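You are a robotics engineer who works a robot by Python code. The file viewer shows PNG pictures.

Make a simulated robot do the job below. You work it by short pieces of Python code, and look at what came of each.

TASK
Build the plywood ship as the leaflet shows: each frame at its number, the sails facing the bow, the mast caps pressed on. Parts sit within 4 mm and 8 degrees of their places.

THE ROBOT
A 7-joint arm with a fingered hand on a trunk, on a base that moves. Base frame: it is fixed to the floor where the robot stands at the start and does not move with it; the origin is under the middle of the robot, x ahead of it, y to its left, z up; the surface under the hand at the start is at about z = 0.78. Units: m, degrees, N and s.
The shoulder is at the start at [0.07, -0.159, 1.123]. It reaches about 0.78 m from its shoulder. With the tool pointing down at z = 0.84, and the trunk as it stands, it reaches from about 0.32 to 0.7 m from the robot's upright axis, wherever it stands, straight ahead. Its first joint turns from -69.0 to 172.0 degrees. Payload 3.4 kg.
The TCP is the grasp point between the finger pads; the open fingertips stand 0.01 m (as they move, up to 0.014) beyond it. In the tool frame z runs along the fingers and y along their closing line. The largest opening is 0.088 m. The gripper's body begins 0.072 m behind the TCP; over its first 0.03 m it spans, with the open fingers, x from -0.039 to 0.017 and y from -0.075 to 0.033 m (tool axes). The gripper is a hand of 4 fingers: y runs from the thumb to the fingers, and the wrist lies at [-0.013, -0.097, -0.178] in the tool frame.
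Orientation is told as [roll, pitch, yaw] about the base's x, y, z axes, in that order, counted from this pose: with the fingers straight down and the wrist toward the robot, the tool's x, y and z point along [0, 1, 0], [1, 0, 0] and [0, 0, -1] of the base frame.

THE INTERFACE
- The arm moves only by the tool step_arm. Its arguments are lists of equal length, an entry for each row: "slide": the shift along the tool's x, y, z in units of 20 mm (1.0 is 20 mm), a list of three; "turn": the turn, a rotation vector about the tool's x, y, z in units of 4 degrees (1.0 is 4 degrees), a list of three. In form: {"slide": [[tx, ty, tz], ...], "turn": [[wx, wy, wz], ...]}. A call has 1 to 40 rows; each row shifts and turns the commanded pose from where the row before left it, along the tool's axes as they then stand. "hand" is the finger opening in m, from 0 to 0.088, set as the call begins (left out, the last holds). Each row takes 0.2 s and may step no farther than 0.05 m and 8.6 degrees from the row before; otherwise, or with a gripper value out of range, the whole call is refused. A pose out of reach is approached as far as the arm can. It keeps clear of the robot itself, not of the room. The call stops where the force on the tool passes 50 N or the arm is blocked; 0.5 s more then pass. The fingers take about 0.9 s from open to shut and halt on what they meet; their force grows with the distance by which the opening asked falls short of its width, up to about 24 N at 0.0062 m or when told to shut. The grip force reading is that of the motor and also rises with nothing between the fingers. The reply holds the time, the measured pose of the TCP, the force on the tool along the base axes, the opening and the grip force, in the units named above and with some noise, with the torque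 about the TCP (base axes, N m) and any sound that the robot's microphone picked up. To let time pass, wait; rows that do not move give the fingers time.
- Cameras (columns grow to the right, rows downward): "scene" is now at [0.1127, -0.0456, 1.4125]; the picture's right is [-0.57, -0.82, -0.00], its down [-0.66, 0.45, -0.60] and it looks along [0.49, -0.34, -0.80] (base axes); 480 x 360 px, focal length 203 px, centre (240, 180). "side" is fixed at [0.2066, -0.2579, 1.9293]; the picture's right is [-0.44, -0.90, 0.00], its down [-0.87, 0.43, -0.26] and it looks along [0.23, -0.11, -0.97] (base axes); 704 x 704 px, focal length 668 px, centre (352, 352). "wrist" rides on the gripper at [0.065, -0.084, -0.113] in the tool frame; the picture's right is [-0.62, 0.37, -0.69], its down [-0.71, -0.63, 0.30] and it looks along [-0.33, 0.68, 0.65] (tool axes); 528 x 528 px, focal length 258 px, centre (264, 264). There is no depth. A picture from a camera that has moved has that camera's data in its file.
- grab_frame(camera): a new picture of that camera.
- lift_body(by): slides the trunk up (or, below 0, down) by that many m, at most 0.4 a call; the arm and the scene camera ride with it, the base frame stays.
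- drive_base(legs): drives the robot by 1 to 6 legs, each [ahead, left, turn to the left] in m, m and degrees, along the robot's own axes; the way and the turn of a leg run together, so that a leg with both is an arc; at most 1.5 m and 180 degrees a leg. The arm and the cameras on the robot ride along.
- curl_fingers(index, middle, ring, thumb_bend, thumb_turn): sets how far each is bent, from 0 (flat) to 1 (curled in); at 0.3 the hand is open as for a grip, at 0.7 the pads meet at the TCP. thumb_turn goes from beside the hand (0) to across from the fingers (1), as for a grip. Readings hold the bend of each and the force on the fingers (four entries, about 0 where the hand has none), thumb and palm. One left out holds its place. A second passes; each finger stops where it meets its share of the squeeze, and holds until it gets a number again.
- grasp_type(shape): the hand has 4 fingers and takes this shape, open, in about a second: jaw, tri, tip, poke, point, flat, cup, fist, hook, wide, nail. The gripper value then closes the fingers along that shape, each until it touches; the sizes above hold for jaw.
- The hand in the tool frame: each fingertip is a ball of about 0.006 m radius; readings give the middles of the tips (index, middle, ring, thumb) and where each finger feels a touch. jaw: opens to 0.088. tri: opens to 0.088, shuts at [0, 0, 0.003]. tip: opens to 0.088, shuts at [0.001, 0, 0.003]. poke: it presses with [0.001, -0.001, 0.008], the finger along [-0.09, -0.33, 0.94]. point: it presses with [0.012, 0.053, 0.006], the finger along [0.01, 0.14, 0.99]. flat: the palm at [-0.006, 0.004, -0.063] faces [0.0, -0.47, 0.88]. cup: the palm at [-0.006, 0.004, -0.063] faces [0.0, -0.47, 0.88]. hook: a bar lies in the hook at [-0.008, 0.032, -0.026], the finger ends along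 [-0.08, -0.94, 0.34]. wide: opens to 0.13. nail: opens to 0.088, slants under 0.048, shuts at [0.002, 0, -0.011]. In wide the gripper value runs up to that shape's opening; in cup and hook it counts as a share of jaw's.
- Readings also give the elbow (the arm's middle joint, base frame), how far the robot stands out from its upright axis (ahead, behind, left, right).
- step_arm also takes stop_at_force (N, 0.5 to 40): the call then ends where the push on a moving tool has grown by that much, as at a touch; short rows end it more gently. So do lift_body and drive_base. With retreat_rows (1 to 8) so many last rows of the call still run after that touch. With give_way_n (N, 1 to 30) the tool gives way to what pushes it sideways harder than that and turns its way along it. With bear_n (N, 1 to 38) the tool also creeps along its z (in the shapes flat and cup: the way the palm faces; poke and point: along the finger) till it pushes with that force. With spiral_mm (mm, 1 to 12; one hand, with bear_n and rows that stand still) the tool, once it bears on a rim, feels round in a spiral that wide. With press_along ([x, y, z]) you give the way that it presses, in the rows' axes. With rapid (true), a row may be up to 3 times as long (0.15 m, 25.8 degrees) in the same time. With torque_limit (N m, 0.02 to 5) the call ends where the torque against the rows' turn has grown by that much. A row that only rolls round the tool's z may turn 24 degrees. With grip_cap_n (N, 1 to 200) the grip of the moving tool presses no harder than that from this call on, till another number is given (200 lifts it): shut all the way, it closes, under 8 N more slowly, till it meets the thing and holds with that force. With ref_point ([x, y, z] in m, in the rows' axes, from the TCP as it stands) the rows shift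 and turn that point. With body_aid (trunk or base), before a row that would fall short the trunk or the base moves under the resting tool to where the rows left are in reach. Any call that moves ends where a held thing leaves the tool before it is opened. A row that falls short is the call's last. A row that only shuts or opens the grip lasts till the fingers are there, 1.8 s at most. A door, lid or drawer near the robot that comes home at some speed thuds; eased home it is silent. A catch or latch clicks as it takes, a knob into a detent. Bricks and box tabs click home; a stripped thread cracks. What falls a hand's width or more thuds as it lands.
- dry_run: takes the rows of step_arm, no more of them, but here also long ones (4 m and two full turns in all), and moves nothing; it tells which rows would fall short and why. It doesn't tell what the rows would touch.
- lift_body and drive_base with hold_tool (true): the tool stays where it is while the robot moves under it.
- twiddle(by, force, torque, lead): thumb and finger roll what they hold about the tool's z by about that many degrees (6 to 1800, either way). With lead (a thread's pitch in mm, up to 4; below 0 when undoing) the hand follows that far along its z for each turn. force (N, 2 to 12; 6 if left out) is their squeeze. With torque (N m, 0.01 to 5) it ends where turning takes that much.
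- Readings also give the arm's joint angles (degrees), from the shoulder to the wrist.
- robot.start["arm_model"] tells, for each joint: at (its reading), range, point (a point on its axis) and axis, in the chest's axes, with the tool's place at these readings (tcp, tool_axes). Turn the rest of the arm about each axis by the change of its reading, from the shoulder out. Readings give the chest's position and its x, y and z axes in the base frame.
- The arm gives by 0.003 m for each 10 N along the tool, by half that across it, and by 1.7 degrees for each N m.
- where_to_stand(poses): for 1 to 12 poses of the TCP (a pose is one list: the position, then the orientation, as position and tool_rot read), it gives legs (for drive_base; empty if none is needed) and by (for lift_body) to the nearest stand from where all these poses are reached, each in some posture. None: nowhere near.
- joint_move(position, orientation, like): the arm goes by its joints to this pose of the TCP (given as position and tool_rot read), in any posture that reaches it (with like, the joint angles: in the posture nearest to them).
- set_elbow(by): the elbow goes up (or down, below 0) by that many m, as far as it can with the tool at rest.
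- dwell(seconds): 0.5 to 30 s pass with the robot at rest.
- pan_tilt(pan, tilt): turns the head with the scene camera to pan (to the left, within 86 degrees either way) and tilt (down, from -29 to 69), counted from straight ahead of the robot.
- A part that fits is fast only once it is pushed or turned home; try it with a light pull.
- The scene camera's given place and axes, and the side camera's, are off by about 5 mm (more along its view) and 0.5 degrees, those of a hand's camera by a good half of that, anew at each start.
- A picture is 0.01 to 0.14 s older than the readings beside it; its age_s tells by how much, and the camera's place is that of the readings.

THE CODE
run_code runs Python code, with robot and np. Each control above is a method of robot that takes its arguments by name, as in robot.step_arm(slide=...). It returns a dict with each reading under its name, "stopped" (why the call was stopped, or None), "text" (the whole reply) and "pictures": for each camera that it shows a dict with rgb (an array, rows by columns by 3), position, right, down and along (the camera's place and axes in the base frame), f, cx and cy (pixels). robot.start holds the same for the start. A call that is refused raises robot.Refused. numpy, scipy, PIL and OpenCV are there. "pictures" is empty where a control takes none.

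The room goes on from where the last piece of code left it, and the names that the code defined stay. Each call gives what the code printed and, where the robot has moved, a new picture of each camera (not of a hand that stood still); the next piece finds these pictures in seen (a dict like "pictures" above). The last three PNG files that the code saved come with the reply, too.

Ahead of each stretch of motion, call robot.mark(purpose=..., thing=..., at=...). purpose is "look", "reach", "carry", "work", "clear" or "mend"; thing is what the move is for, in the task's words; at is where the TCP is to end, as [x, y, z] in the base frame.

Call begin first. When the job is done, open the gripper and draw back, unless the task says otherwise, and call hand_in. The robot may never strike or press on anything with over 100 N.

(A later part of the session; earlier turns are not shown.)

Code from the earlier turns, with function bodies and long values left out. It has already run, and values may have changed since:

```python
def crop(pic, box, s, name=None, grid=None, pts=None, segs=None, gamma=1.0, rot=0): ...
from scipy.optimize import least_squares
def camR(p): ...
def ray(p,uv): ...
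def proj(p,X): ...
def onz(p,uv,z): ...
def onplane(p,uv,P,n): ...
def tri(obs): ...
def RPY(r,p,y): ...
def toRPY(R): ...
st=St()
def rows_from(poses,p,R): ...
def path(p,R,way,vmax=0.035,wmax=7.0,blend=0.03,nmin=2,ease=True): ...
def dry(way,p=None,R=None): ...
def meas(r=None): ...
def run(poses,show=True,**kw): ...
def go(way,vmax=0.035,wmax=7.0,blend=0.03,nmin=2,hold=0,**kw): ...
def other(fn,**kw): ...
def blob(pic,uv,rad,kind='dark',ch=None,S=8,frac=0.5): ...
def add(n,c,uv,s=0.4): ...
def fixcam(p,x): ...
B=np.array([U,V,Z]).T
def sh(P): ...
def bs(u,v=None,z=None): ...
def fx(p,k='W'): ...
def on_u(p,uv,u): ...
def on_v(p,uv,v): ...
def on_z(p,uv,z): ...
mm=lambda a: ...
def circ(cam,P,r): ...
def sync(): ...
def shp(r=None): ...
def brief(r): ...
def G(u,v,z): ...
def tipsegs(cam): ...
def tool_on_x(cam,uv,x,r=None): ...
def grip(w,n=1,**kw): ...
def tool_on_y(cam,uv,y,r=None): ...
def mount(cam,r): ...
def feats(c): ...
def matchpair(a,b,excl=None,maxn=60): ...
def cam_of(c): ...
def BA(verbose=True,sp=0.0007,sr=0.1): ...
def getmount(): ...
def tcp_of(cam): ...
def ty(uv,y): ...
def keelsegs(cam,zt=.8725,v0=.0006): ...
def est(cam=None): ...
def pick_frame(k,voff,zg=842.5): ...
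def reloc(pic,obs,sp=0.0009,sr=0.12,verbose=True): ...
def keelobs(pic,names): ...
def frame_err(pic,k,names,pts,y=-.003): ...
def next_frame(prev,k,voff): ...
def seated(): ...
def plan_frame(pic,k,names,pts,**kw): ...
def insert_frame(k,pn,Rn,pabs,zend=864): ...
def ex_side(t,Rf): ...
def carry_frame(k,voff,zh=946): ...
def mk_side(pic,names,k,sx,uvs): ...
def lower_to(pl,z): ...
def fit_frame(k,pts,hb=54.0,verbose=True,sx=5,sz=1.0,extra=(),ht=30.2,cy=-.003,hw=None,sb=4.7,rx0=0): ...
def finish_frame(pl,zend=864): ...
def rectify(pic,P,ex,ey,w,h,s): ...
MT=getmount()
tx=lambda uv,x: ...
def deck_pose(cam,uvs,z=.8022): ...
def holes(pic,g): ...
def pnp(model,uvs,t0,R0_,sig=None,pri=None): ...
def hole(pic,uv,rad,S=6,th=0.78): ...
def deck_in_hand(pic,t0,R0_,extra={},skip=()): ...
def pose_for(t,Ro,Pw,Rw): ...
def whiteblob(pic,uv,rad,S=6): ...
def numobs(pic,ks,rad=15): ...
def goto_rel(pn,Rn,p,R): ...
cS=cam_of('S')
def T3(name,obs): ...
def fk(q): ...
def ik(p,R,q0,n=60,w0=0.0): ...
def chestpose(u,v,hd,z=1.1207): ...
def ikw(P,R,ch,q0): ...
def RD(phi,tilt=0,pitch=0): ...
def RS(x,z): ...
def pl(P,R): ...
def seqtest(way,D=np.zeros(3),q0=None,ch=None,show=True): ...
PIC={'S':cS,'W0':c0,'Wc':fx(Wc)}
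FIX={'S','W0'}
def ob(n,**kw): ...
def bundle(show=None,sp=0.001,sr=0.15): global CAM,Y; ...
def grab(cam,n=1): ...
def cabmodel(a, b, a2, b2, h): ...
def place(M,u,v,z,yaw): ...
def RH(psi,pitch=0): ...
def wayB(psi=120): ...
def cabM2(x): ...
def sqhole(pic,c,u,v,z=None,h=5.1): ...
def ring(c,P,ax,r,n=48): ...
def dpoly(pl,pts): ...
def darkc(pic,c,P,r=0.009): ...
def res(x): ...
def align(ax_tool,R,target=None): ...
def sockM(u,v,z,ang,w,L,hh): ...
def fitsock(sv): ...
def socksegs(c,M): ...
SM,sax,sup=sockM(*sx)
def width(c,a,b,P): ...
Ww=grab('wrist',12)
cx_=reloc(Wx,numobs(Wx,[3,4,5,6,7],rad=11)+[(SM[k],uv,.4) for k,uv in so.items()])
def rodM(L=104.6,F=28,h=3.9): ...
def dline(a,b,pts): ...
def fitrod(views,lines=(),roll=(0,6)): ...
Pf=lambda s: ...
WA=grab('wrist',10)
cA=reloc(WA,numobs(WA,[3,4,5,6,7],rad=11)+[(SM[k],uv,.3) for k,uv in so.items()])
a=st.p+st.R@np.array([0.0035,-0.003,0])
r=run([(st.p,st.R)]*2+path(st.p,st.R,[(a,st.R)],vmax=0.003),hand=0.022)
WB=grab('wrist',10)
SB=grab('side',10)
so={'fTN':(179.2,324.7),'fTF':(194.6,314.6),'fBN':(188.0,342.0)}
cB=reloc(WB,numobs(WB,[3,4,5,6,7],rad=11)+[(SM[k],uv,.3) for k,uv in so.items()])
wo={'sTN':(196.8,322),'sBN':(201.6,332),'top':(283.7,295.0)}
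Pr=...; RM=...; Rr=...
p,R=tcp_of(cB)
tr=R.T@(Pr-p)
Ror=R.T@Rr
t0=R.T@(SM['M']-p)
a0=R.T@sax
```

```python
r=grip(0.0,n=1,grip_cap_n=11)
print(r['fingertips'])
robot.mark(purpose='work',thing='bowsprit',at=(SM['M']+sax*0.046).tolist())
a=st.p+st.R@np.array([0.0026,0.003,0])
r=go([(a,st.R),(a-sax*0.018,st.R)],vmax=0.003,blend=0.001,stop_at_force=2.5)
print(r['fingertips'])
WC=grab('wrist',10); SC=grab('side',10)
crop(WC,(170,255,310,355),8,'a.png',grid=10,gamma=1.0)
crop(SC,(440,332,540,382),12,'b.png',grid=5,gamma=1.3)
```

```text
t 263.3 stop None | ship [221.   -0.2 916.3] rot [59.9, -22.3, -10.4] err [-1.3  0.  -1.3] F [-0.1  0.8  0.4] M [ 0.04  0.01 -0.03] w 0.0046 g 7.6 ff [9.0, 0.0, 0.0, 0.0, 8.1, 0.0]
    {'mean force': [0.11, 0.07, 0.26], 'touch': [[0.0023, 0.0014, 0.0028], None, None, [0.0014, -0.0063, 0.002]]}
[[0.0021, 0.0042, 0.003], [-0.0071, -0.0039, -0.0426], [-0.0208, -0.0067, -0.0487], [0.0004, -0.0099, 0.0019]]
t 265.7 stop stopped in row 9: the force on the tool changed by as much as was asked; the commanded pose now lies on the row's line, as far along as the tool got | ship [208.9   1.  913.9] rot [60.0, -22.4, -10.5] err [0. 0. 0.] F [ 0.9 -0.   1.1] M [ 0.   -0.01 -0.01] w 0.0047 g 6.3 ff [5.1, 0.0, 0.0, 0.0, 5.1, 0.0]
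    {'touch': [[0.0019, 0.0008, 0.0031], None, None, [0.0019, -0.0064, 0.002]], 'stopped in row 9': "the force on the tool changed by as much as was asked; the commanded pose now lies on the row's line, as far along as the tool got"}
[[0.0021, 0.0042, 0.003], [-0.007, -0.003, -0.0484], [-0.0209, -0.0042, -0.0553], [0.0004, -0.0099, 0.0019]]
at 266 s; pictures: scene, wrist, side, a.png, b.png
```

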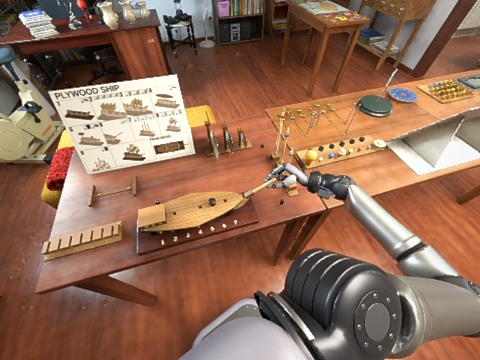

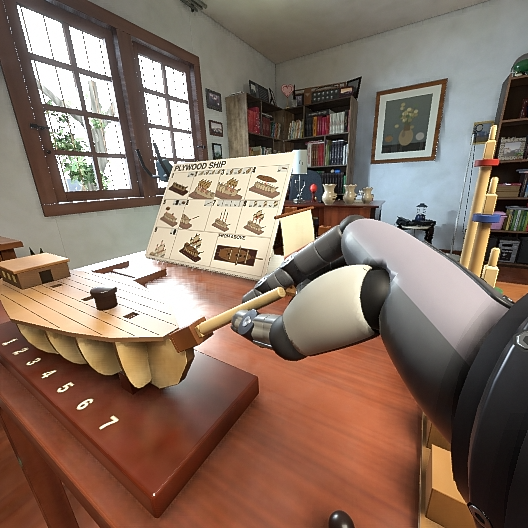

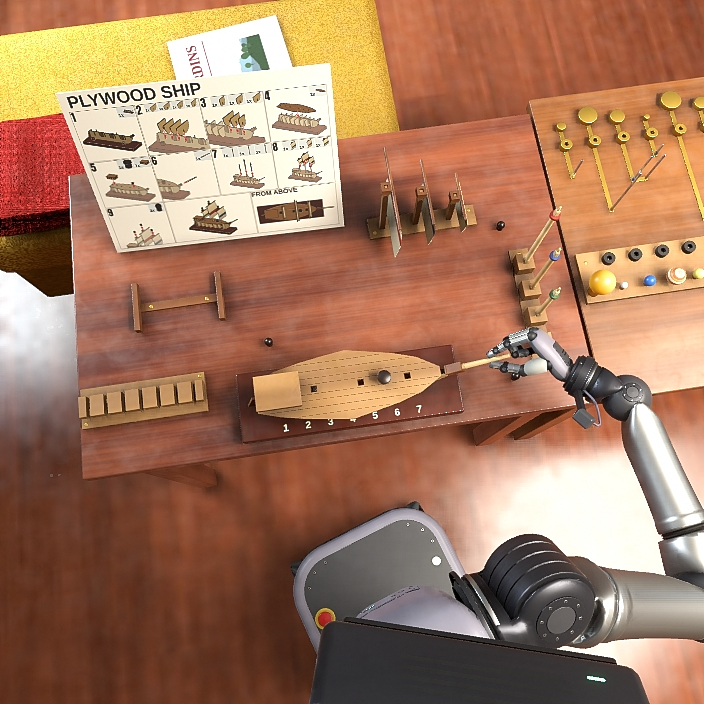

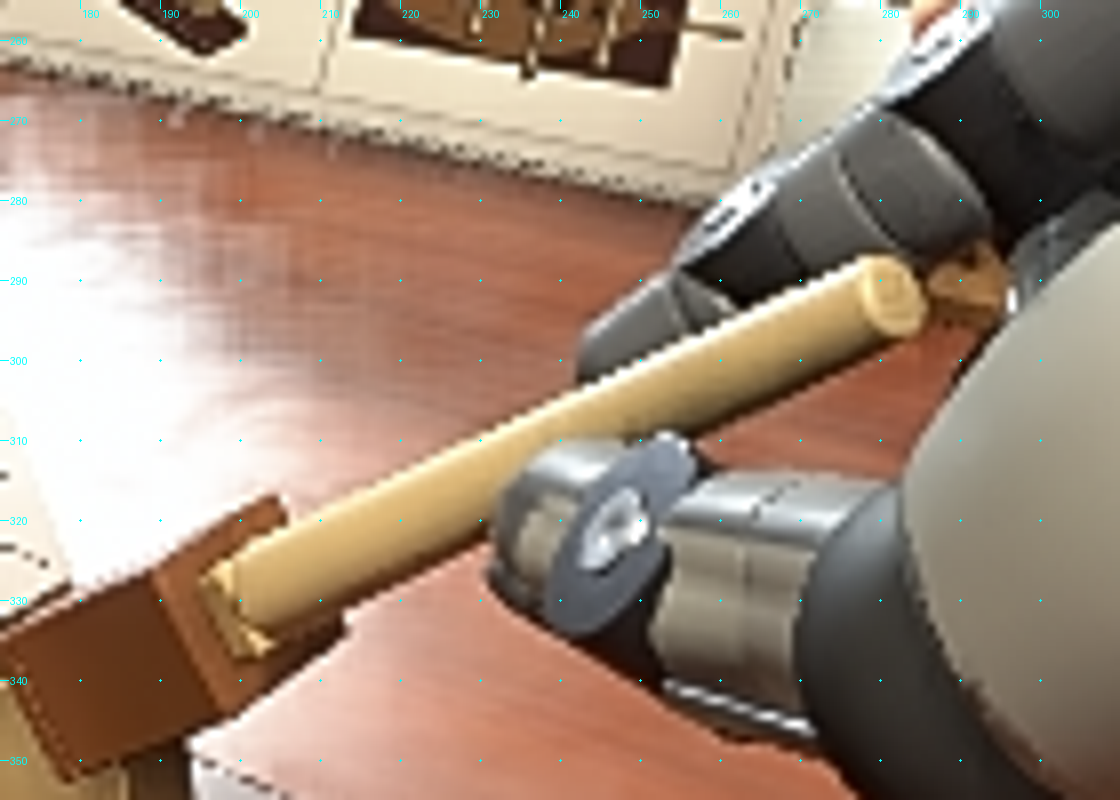

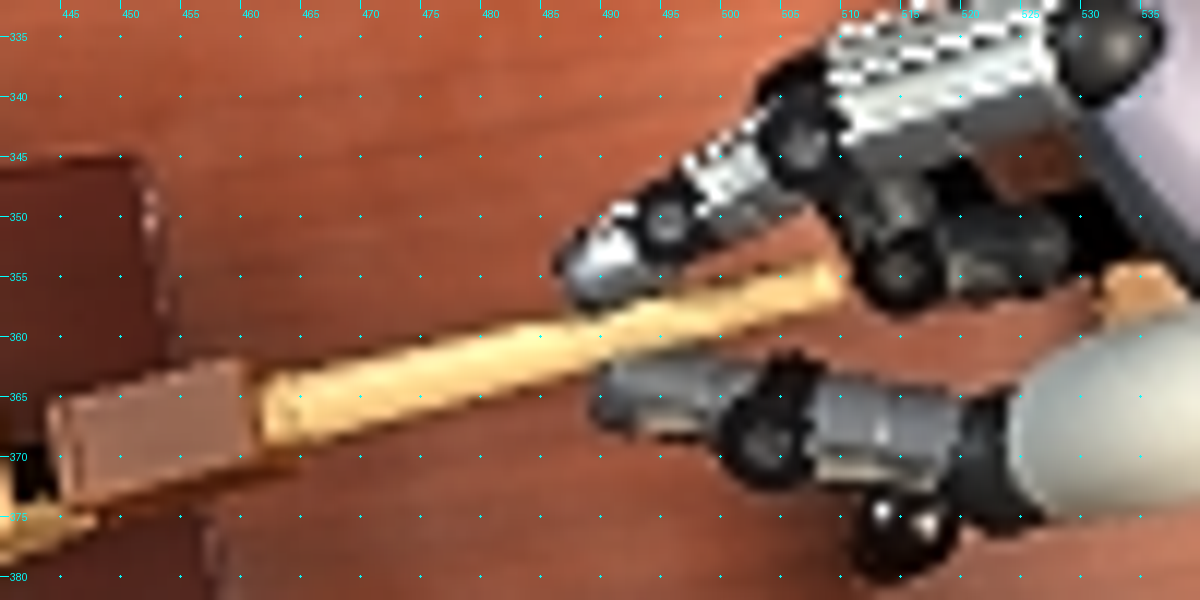

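```python
MAST={'green':dict(P=(327.4,90.5),col=913.1,u=-75.8,v=0.75),'blue':dict(P=(326.9,140.4),col=952.3,u=76.1,v=0.55),'red':dict(P=(326.6,190.6),col=991.3,u=0.1,v=0.7)}
def mastway(m,ph=27,ph2=117):
    a,b=m['P']; z=m['col']+2
    return [(G(a-25,b-10,z+60),RD(ph)),(G(a,b,z),RD(ph)),(G(a,b,z+50),RD(ph)),(G(250,b-10,z+120),RD(ph+15)),(G(m['u']+30,30,z+120),RD(ph2)),(G(m['u'],0,z+60),RD(ph2)),(G(m['u'],0,z+115),RD(ph2))]
w0=[(st.p+sax*0.04,st.R),(G(275,25,985),RD(40))]
dry(w0+mastway(MAST['green']))
dry(w0+mastway(MAST['green'])+mastway(MAST['blue']))
dry(w0+mastway(MAST['green'])[:1]+mastway(MAST['red']))
q=seqtest(w0+mastway(MAST['green'])+mastway(MAST['red']))
```

```text
every row is in reach
fingertips at the last pose, as now bent (base frame): [[0.431, -0.297, 1.026], [0.426, -0.306, 1.077], [0.426, -0.32, 1.084], [0.417, -0.3, 1.027]]
every row is in reach
fingertips at the last pose, as now bent (base frame): [[0.384, -0.441, 1.065], [0.38, -0.45, 1.116], [0.38, -0.464, 1.123], [0.37, -0.445, 1.066]]
every row is in reach
fingertips at the last pose, as now bent (base frame): [[0.408, -0.369, 1.104], [0.403, -0.378, 1.155], [0.403, -0.392, 1.162], [0.394, -0.372, 1.105]]
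[242.   1. 936.] [124. 135.  51. 109. -33. -50. -35.] 0.0 elbow [ 399. -388. 1004.] wrist [417. -97. 971.]
[275.  25. 985.] [  3. 147. 147. 134.  85.  51. -67.] 84.6 elbow [ 306. -260. 1348.] wrist [ 248.  -62. 1139.]
[302.  80. 975.] [-12. 147. 147. 118.  96.  51. -64.] 130.2 elbow [ 287. -202. 1337.] wrist [ 289.   -8. 1116.]
[327.  90. 915.] [-25. 147. 147. 114.  89.  39. -57.] 106.4 elbow [ 272. -158. 1315.] wrist [ 303.    3. 1071.]
[327.  90. 965.] [-16. 147. 147. 113.  96.  45. -67.] 103.1 elbow [ 282. -188. 1331.] wrist [ 301.    8. 1114.]
[ 250.   80. 1035.] [  1. 147. 147. 124. 100.  56. -78.] 180.0 elbow [ 302. -250. 1347.] wrist [ 274.  -30. 1154.]
[ -46.   30. 1035.] [  66.   43.  136.  124.   57.  103. -129.] 0.0 elbow [ 254.  -69. 1052.] wrist [   9.  -51. 1213.]
[-76.  -0. 975.] [  60.   40.  128.  129.   47.  101. -121.] 0.0 elbow [ 242.  -74. 1022.] wrist [ -21.  -81. 1153.]
[ -76.   -0. 1030.] [  67.   37.  132.  126.   54.  108. -122.] 0.0 elbow [ 224.  -60. 1048.] wrist [ -21.  -81. 1208.]
[ 302.  181. 1053.] [  74.   63.  134.   83.   37.  115. -104.] 0.0 elbow [ 336. -111. 1100.] wrist [ 221.  125. 1231.]
[327. 191. 993.] [  65.   67.  133.   82.   39.  105. -101.] 0.0 elbow [ 350. -125. 1085.] wrist [ 246.  135. 1171.]
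[ 327.  191. 1043.] [  73.   64.  134.   79.   36.  110. -107.] 0.0 elbow [ 340. -114. 1099.] wrist [ 246.  135. 1221.]
[ 250.  181. 1113.] [  88.   60.  126.   84.   43.  115. -113.] 1.4 elbow [ 323.  -99. 1132.] wrist [ 186.  106. 1291.]
[  30.   30. 1113.] [  82.   58.  136.  122.   77.  101. -134.] 0.0 elbow [ 318.  -95. 1117.] wrist [  85.  -51. 1291.]
[   0.    0. 1053.] [  75.   58.  131.  133.   71.   98. -124.] 0.0 elbow [ 316.  -94. 1096.] wrist [  55.  -81. 1231.]
[   0.    0. 1108.] [  83.   53.  134.  127.   76.  105. -126.] 0.0 elbow [ 297.  -81. 1119.] wrist [  55.  -81. 1286.]
at 266 s; pictures: scene, wrist, side
```

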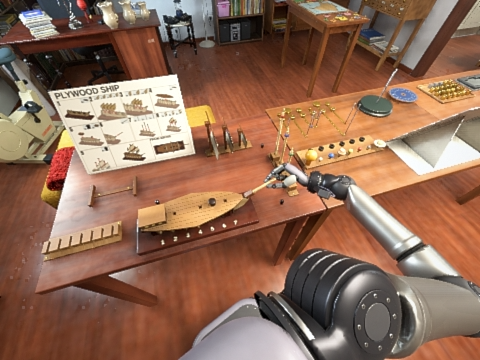

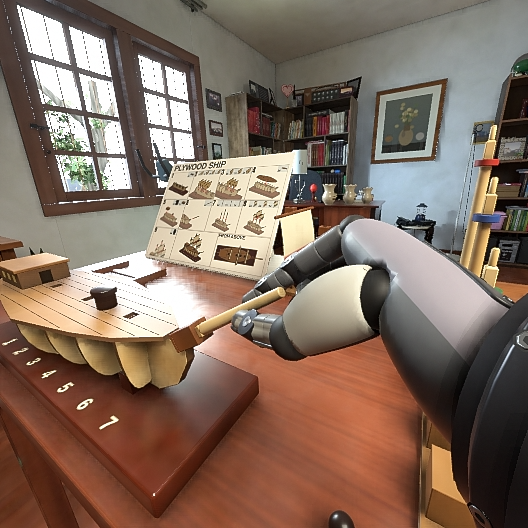

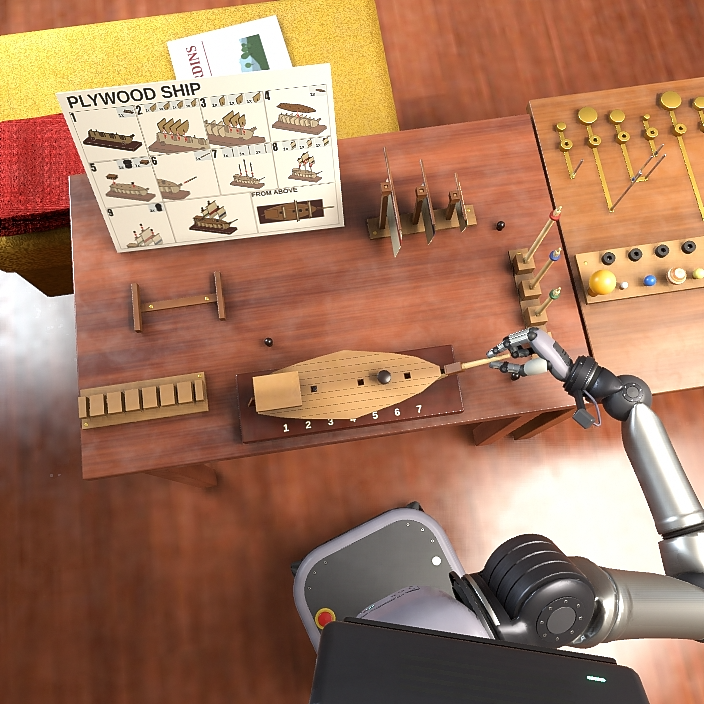

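```python
robot.mark(purpose='clear',thing='bowsprit',at=G(290,45,985).tolist())
p0=st.p.copy()
r=run([(p0,st.R)]*2+path(p0,st.R,[(p0+sax*0.05,st.R),(G(290,40,985),RD(32))],vmax=0.025,wmax=7,blend=0.015),hand=0.026,grip_cap_n=9)
print(r['joint angles'],mm(sh(r['elbow'])))
robot.mark(purpose='reach',thing='green mast',at=G(327.4,90.5,915).tolist())
other('grasp_type',shape='tri')
r=go([(G(327.4,90.5,980),RD(27)),(G(327.4,90.5,958),RD(27))],vmax=0.02,blend=0.015,hold=1,hand=0.032)
print(r['joint angles'],r['fingertips'])
WD=grab('wrist',10); SD=grab('side',10)
crop(WD,(0,0,528,528),2,'a.png',grid=50)
crop(SD,(440,332,540,382),12,'b.png',grid=5,gamma=1.1,pts=[proj(cS,SM['M']+sax*0.079)])
```

```text
t 271.8 stop None | ship [289.2  40.2 982.7] rot [-0.4, 0.1, -75.8] err [-0.8  0.2 -2.3] F [ 0.   0.9 -0.6] M [0.01 0.03 0.04] w 0.0296 g 0.1 ff [0.0, 0.0, 0.1, 0.0, 0.0, 0.0]
[37.0, 99.3, 147.9, 126.5, 63.5, 100.3, -76.2] [ 415.  -230.9 1159.7]
t 272.7 stop None | ship [289.3  40.2 982.7] rot [-0.4, 0.1, -75.8] err [-0.7  0.2 -2.3] F [ 0.1  0.4 -0.4] M [-0.02 -0.03  0.02] w 0.0803 g 0.1 ff [0.1, 0.0, 0.0, 0.1, 0.1, 0.1]
t 274.8 stop None | ship [327.8  91.  957.3] rot [-0.4, -0.1, -80.5] err [ 0.4  0.5 -0.7] F [0.1 0.1 0.2] M [ 0.02 -0.02  0.  ] w 0.032 g 0.0 ff [0.0, 0.0, 0.0, 0.0, 0.0, 0.1]
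[40.5, 90.1, 142.2, 111.5, 54.3, 99.6, -81.9] [[0.0066, 0.0224, 0.0032], [-0.0089, 0.0213, 0.0026], [-0.021, -0.0061, -0.0471], [0.0007, -0.0239, 0.0029]]
at 275 s; pictures: scene, wrist, side, a.png, b.png
```

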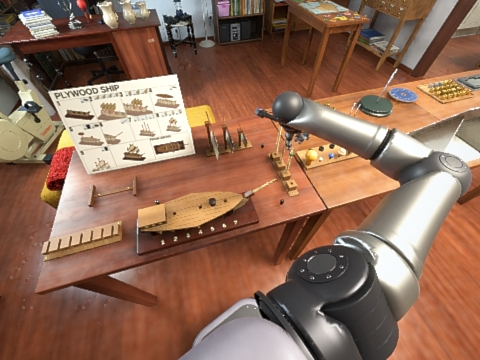

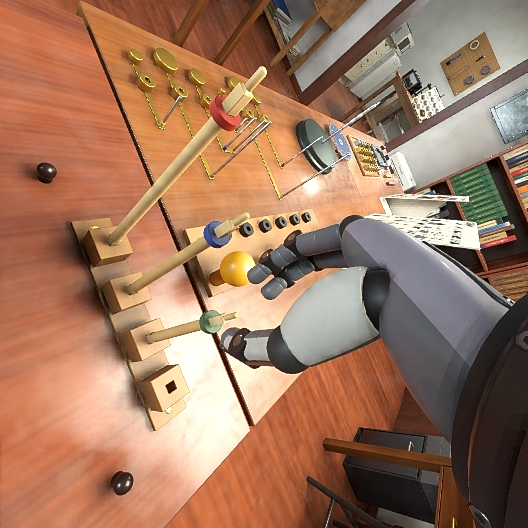

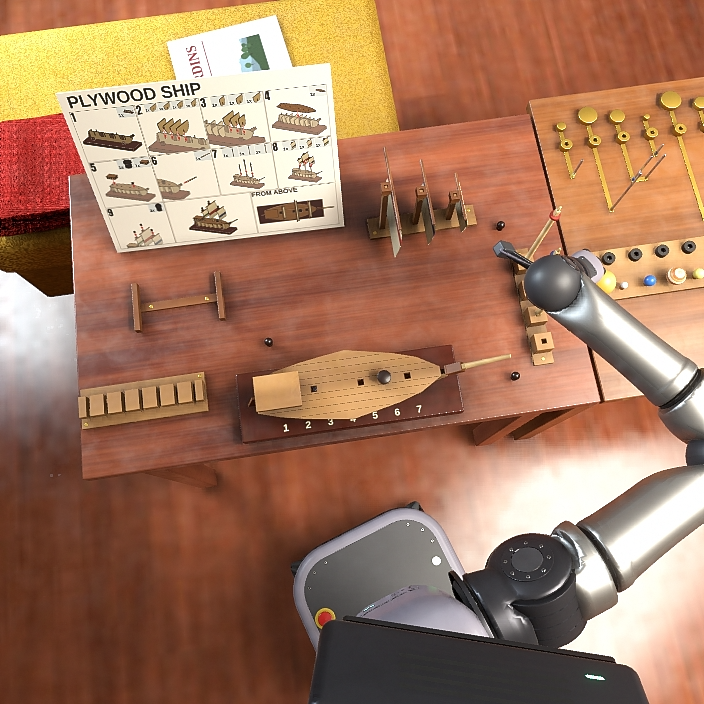

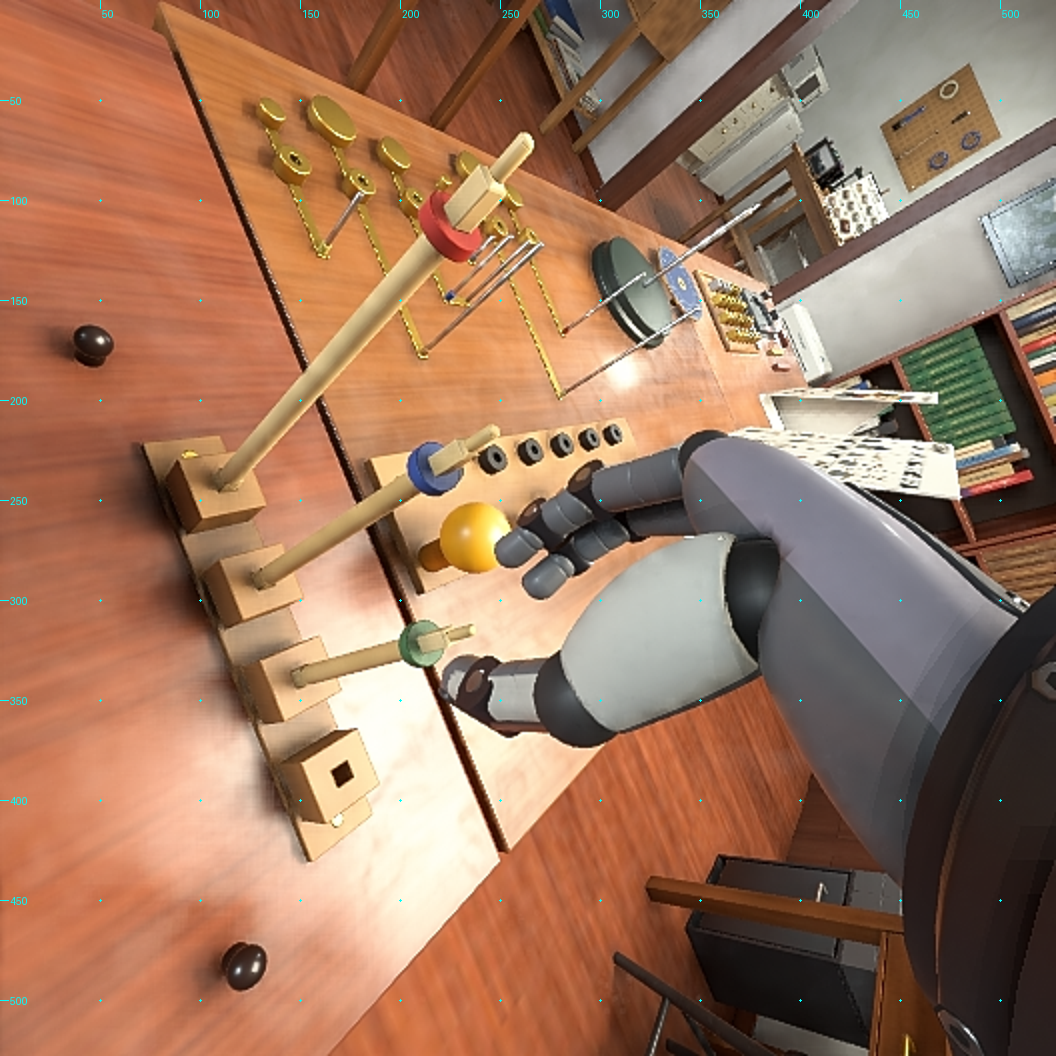

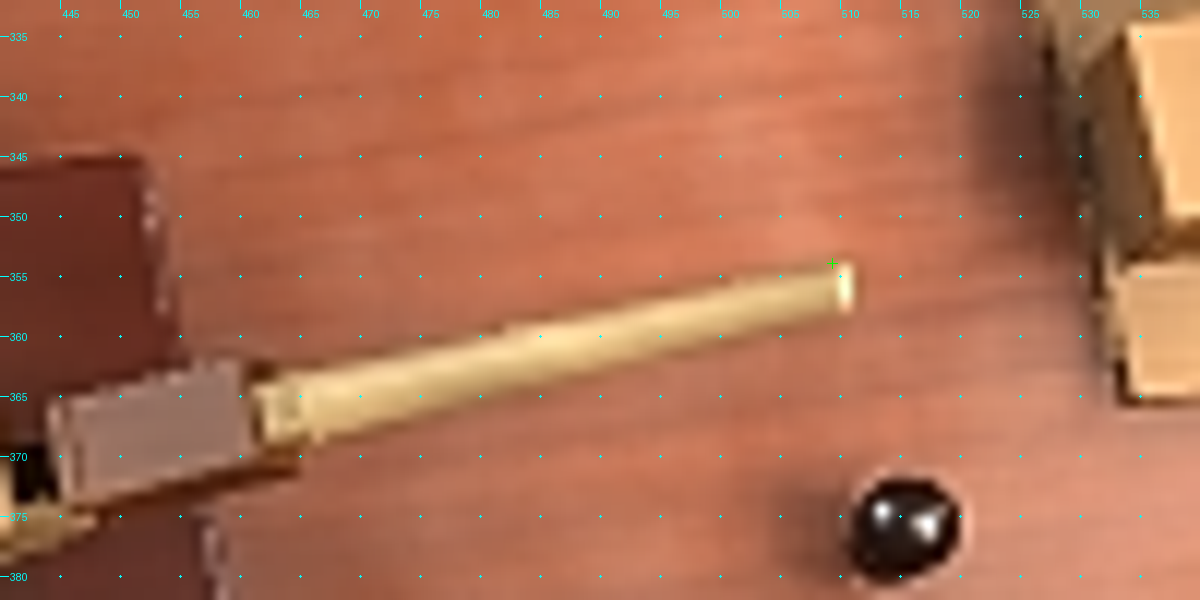

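```python
crop(WD,(195,298,245,345),20,'a.png',grid=5,gamma=1.0)
crop(WD,(198,205,258,255),16,'b.png',grid=5,gamma=0.9)
crop(WD,(203,58,275,138),13,'c.png',grid=5,gamma=0.9)
```

```text
at 275 s; pictures: a.png, b.png, c.png
```

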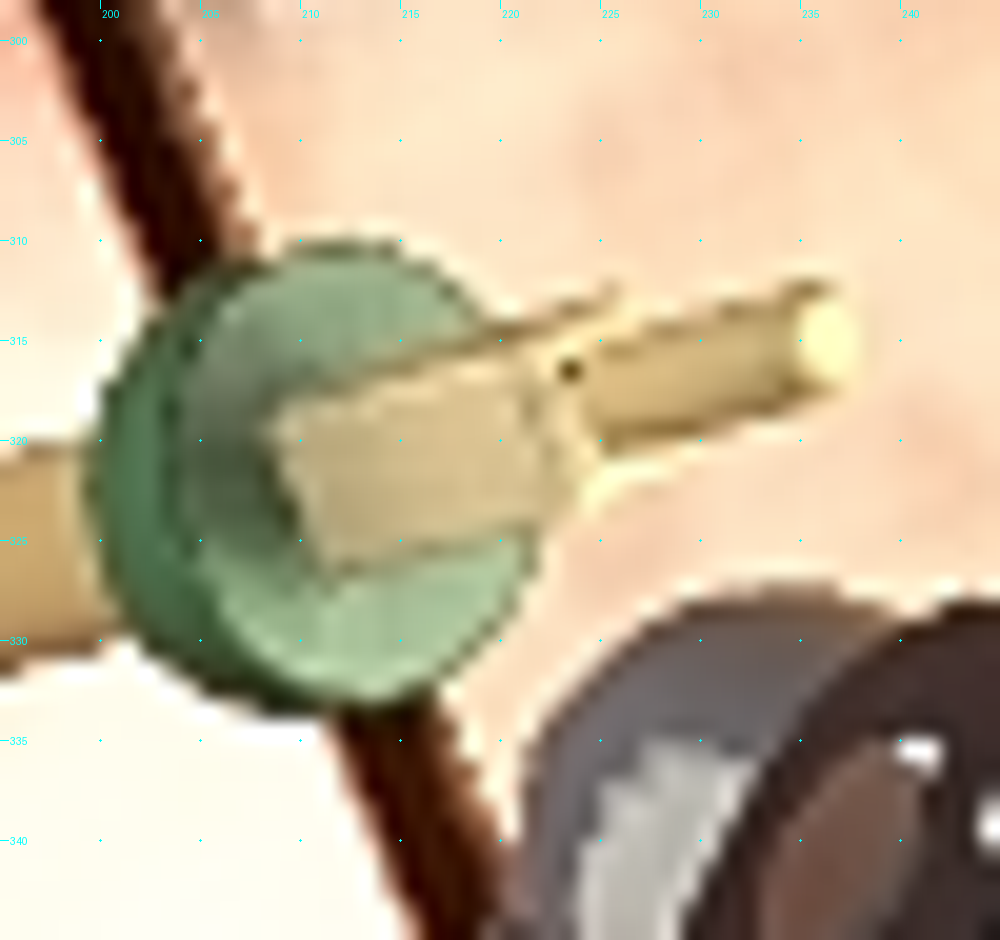

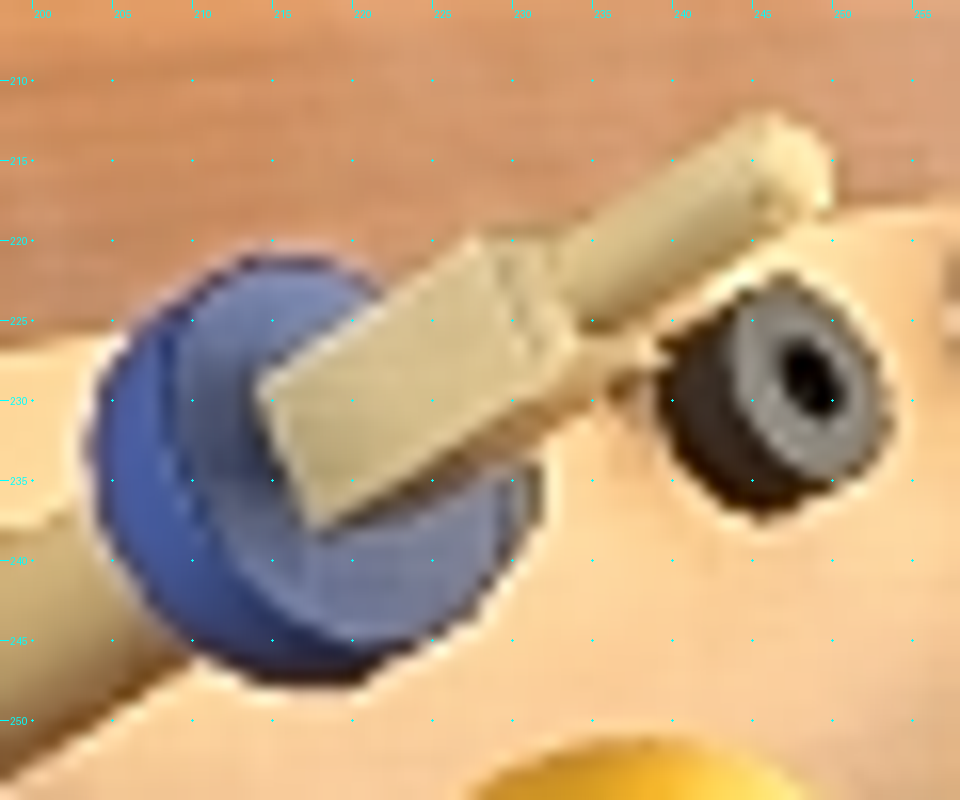

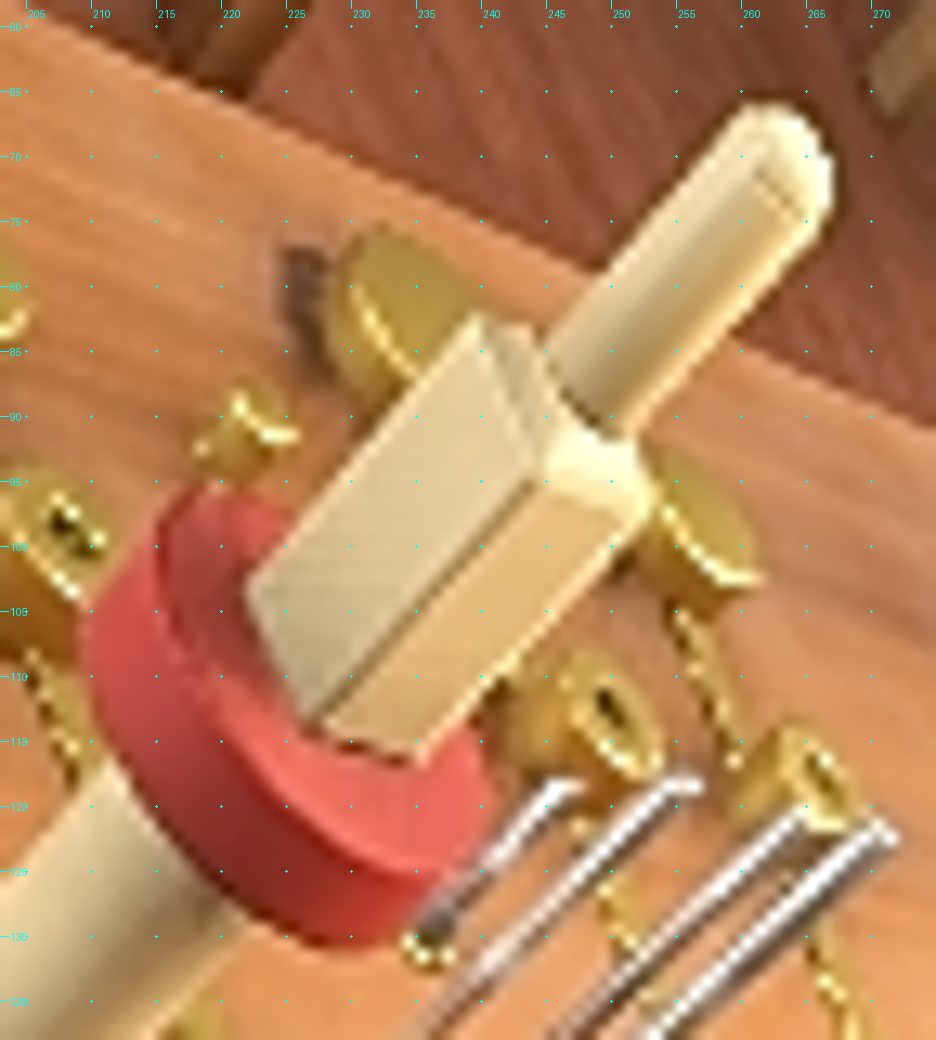

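```python
PIC['WD']=fx(WD); PIC['Ww']=fx(Ww)
ob('gtop',WD=(236.5,314.9)); ob('btop',WD=(247.6,215.2)); ob('rtop',S=(560.6,207.2),WD=(264.2,69.6),Wx=(474,170.5)); PIC['Wx']=cx_; FIX.add('Wx')
ob('cap2',WD=(46.3,171.3)); ob('cap3',WD=(122.7,483.3)); ob('hole0',WD=(171.3,386.5),Ww=(177.3,328.6),S=(543.3,341.6),Wx=(379.3,487.6)); ob('screwH2',WD=(168.3,410.2),Ww=(174.2,358.4))
bundle(show=['gtop','btop','rtop','hole0','cap2','cap3','screwH2'])
cD=CAM['WD']; p,R=tcp_of(cD); print(mm(sh(p)),toRPY(R))
rg={'green':('gtop',[(203.7,319.5),(205.3,314),(211.5,309.9),(217,311.7),(221.8,325),(219.5,330.3),(213.5,333.2),(207,329.5),(204.6,324.5)],[(199.0,322),(200.3,317),(200.2,327),(204,332),(209.5,334)]),
'blue':('btop',[(208.6,229),(210,223.7),(215.5,220.8),(221,223),(229.2,237),(227,243),(221,245.4),(214,241.7),(210.3,235.5)],[(203.3,233),(204.6,228),(205,240),(210,246),(216,248.3)]),
'red':('rtop',[(214.8,100),(216.5,96.3),(219.5,95.2),(216.5,107),(222,116),(229,122.7),(235,125),(239.8,123),(240.6,118)],[(209,106),(210.3,113),(215,121.7),(222,128.7),(229,131.3),(233,130.3)])}
for n,(k,tp,bt) in rg.items():
    top=Y[k]; base=G(*MAST[n]['P'],800); ax=(top-base)/np.linalg.norm(top-base)
    def res(x):
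        c_=top-ax*x[0]/1000+B@np.array([x[3],x[4],0])/1000
        return np.concatenate([dpoly(ring(cD,c_,ax,x[2]/1000,120),tp)/.3,dpoly(ring(cD,c_-ax*x[1]/1000,ax,x[2]/1000,120),bt)/.3,x[3:]/0.3])
    s=least_squares(res,[27,5,8.5,0,0]); print(n,s.x.round(2),'collar mid',mm(sh(top-ax*(s.x[0]+s.x[1]/2)/1000)),np.abs(s.fun).max().round(1))
    MAST[n]['C']=top-ax*(s.x[0]+s.x[1]/2)/1000+B@np.array([s.x[3],s.x[4],0])/1000
print('green collar in tool',mm(R.T@(MAST['green']['C']-p)))
```

```text
Wc [-1.2 -0.4  1.1] [ 0.18 -0.04 -0.09]
Wd [-0.4 -0.3  0.3] [-0.02 -0.   -0.03]
Wn [-0.9 -0.1  0.3] [ 0.   -0.04 -0.01]
Wh [-1.5  0.7  1. ] [ 0.05  0.09 -0.03]
Wo [-0.6 -0.5 -0.4] [ 0.01 -0.06 -0.04]
Wt [-1.1 -0.3 -0. ] [ 0.08 -0.07  0.06]
Wu [-0.9  0.6  0.7] [-0.13 -0.1  -0.07]
WD [-0.9 -0.3 -0.3] [ 0.17 -0.01  0.05]
Ww [-0.5  0.5 -0.1] [ 0.01 -0.05  0.01]
cap2 [302.3 274.2 795.7] {'S': [-0.4, 0.1], 'W0': [0.0, 0.2], 'Wc': [-0.1, 0.2], 'Wd': [0.0, 0.0], 'Wh': [0.8, 0.0], 'Wt': [-0.2, 0.3], 'Wu': [-0.0, 0.0], 'WD': [0.0, -0.5]}
gtop [327.8  90.4 942.4] {'S': [0.2, 0.1], 'W0': [0.1, 0.0], 'Wc': [0.2, 0.2], 'Wt': [-0.1, 0.0], 'WD': [-0.3, -0.1]}
btop [327.5 140.4 982.1] {'S': [0.5, -0.2], 'Wc': [-0.1, -0.1], 'Wt': [0.4, -0.1], 'WD': [-0.5, 0.2]}
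screwH2 [327.5  15.4 788.1] {'S': [-0.1, -0.1], 'W0': [0.0, -0.1], 'Wt': [0.0, 0.1], 'Wu': [-0.1, 0.0], 'WD': [0.2, -0.2], 'Ww': [0.0, 0.2]}
cap3 [271.1  -9.3 795.2] {'S': [-0.3, 0.1], 'W0': [0.0, -0.0], 'Wt': [0.1, 0.1], 'Wu': [-0.2, -0.2], 'WD': [0.2, 0.1]}
rtop [ 326.3  190.  1023.4] {'S': [-0.1, -0.2], 'WD': [0.2, -0.0], 'Wx': [-0.2, 0.3]}
hole0 [327.6  40.7 814.3] {'WD': [-0.0, 0.3], 'Ww': [-0.1, -0.2], 'S': [0.8, -0.7], 'Wx': [-0.1, 0.1]}
[327.3  92.2 957.1] [ -0.29    -0.1655 -80.4856]
green [25.39  5.56  7.8  -0.02 -0.1 ] collar mid [327.7  90.4 914.2] 1.6
blue [25.28  5.54  7.64 -0.04  0.14] collar mid [327.4 140.4 954.1] 1.7
red [25.75  5.01  7.91 -0.02  0.03] collar mid [326.3 190.1 995.2] 0.9
green collar in tool [-1.6 -0.7 42.8]
at 275 s; pictures: none, as the robot has not moved
```

```python
q=R.T@(MAST['green']['C']-p); dq=q-np.array([0.0005,-0.0005,0.0024])
Rn=RD(27.4); a,A=goto_rel(MAST['green']['C']-Rn@np.array([0.0005,-0.0005,0.0024]),Rn,p,R)
r=go([(a+[0,0,0.028],A),(a,A)],vmax=0.015,blend=0.006,hold=1)
WF=grab('wrist',8)
def ringpts(c,C,ax,r=0.0078,h=0.0053): return [ring(c,C+ax*h/2,ax,r),ring(c,C-ax*h/2,ax,r)]
def track(picA,picB,uv,rad=10,guess=None,search=8):
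    "subpixel shift of a patch"
    import cv2
    A=cv2.cvtColor(picA['rgb'],cv2.COLOR_RGB2GRAY).astype(np.float32); Bm=cv2.cvtColor(picB['rgb'],cv2.COLOR_RGB2GRAY).astype(np.float32)
    g=np.array(guess if guess is not None else uv,float); t=cv2.getRectSubPix(A,(2*rad+1,2*rad+1),(uv[0]-.5,uv[1]-.5)); w=cv2.getRectSubPix(Bm,(2*(rad+search)+1,)*2,(g[0]-.5,g[1]-.5))
    m=cv2.matchTemplate(w,t,cv2.TM_CCOEFF_NORMED); j,i=np.unravel_index(m.argmax(),m.shape); i=np.clip(i,1,2*search-1); j=np.clip(j,1,2*search-1)
    f=lambda a,b,c:0.5*(a-c)/(a-2*b+c)
    return g+[i-search+f(*m[j,i-1:i+2]),j-search+f(*m[j-1:j+2,i])],m.max()
c=fx(WF); print({k:proj(c,Y[k]).round(1).tolist() for k in('gtop','btop','hole0','cap3','cap2')})
crop(WF,(140,255,310,385),6.5,'a.png',grid=10,segs=ringpts(MT,np.array([0.0005,-0.0005,0.0024]),np.array([0,0,-1.])),pts=[proj(c,Y[k]) for k in('gtop','hole0')])
```

```text
t 276.4 stop None | ship [328.   89.5 917.6] rot [0.1, 0.3, -80.6] err [-0.4  1.1  0. ] F [ 0.2 -0.4 -0.3] M [-0.02 -0.02  0.  ] w 0.0322 g 0.1 ff [0.1, 0.1, 0.0, 0.0, 0.0, 0.0]
{'gtop': [279.7, 299.8], 'btop': [302.2, 172.1], 'hole0': [191.8, 385.9], 'cap3': [140.3, 495.8], 'cap2': [51.3, 144.1]}
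at 276 s; pictures: scene, wrist, side, a.png
```

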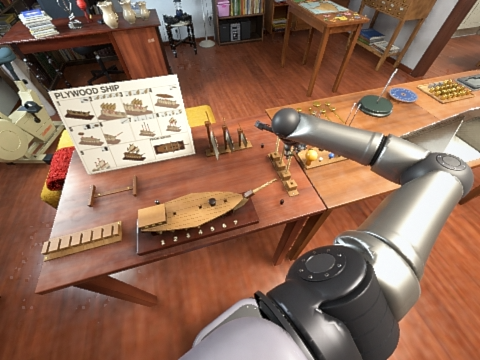

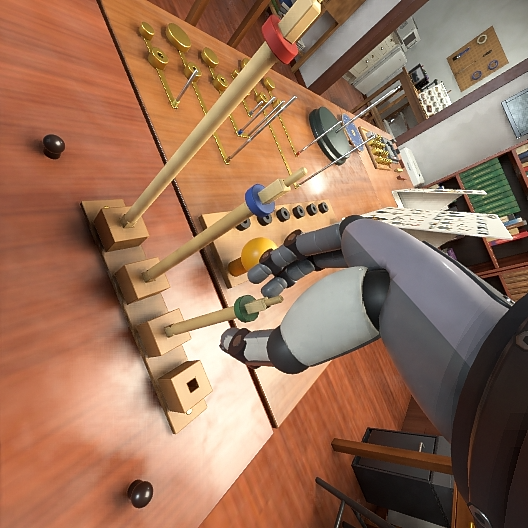

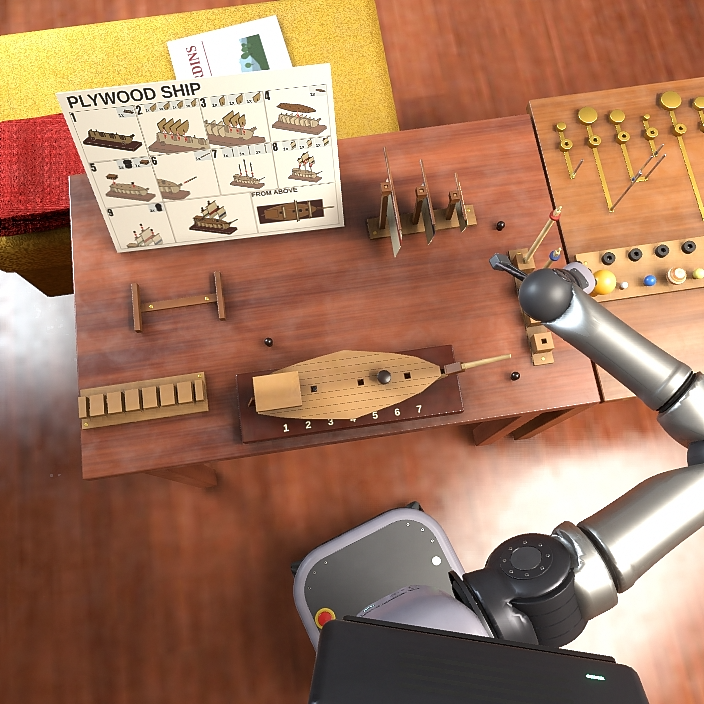

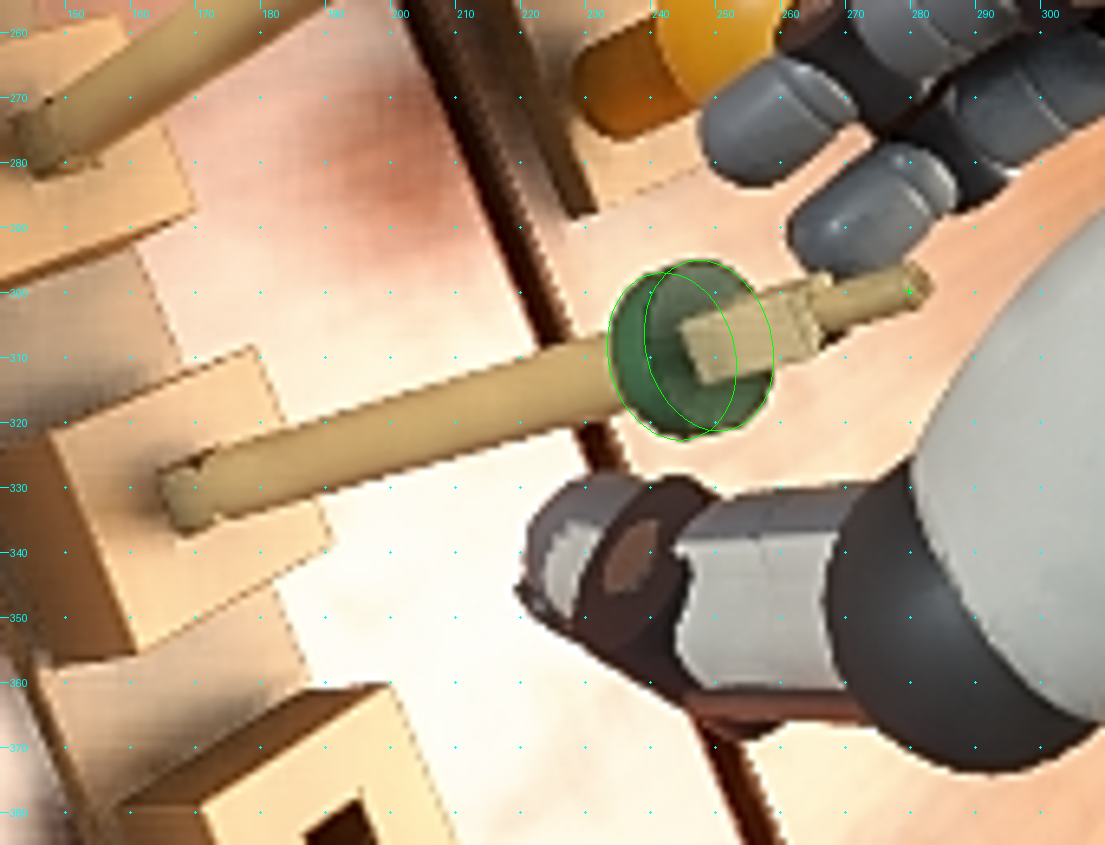

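```python
uvh=darkc(WF,c,Y['hole0'],0.009); print(uvh)
cF=reloc(WF,[(Y['hole0'],uvh,.3),(Y['gtop'],(280.8,299.0),.4),(Y['btop'],(305,171.8),.8),(Y['cap3'],(141.3,494.6),.7),(Y['cap2'],(53.2,144.3),.7)])
p,R=tcp_of(cF); q=R.T@(MAST['green']['C']-p); print(mm(q))
if abs(q[2]-0.0024)<0.001:
    r=grip(0.0,n=2,grip_cap_n=9); print(r['fingertips'])
    WG=grab('wrist',8)
    crop(WG,(140,255,310,385),6.5,'a.png',grid=10,segs=ringpts(MT,q,np.array([0,0,-1.])))
```

```text
(np.float64(192.87926714393367), np.float64(385.29818198944986))
reloc shift [-0.8 -0.1 -0.2] [ 0.02 -0.05 -0.04] res [[-0.0, -0.0], [0.3, 0.1], [-1.2, -0.0], [0.2, 0.1], [-0.2, -0.3]]
[ 0.3 -0.6  2.5]
t 278.3 stop None | ship [328.1  89.4 917.6] rot [0.0, 0.3, -80.6] err [-0.3  1.   0. ] F [-0.6  0.  -1.1] M [ 0.03 -0.02 -0.03] w 0.0077 g 9.1 ff [5.3, 5.4, 0.1, 0.0, 9.1, 0.0]
    {'mean force': [-0.09, -0.11, 0.13], 'touch': [[0.0042, 0.0061, 0.0029], [-0.0052, 0.0056, 0.0038], None, [-0.0001, -0.0081, 0.0016]]}
[[0.0074, 0.0091, 0.0028], [-0.0078, 0.0089, 0.0031], [-0.0207, -0.0069, -0.0504], [0.0004, -0.0113, 0.0017]]
at 278 s; pictures: scene, wrist, side, a.png
```

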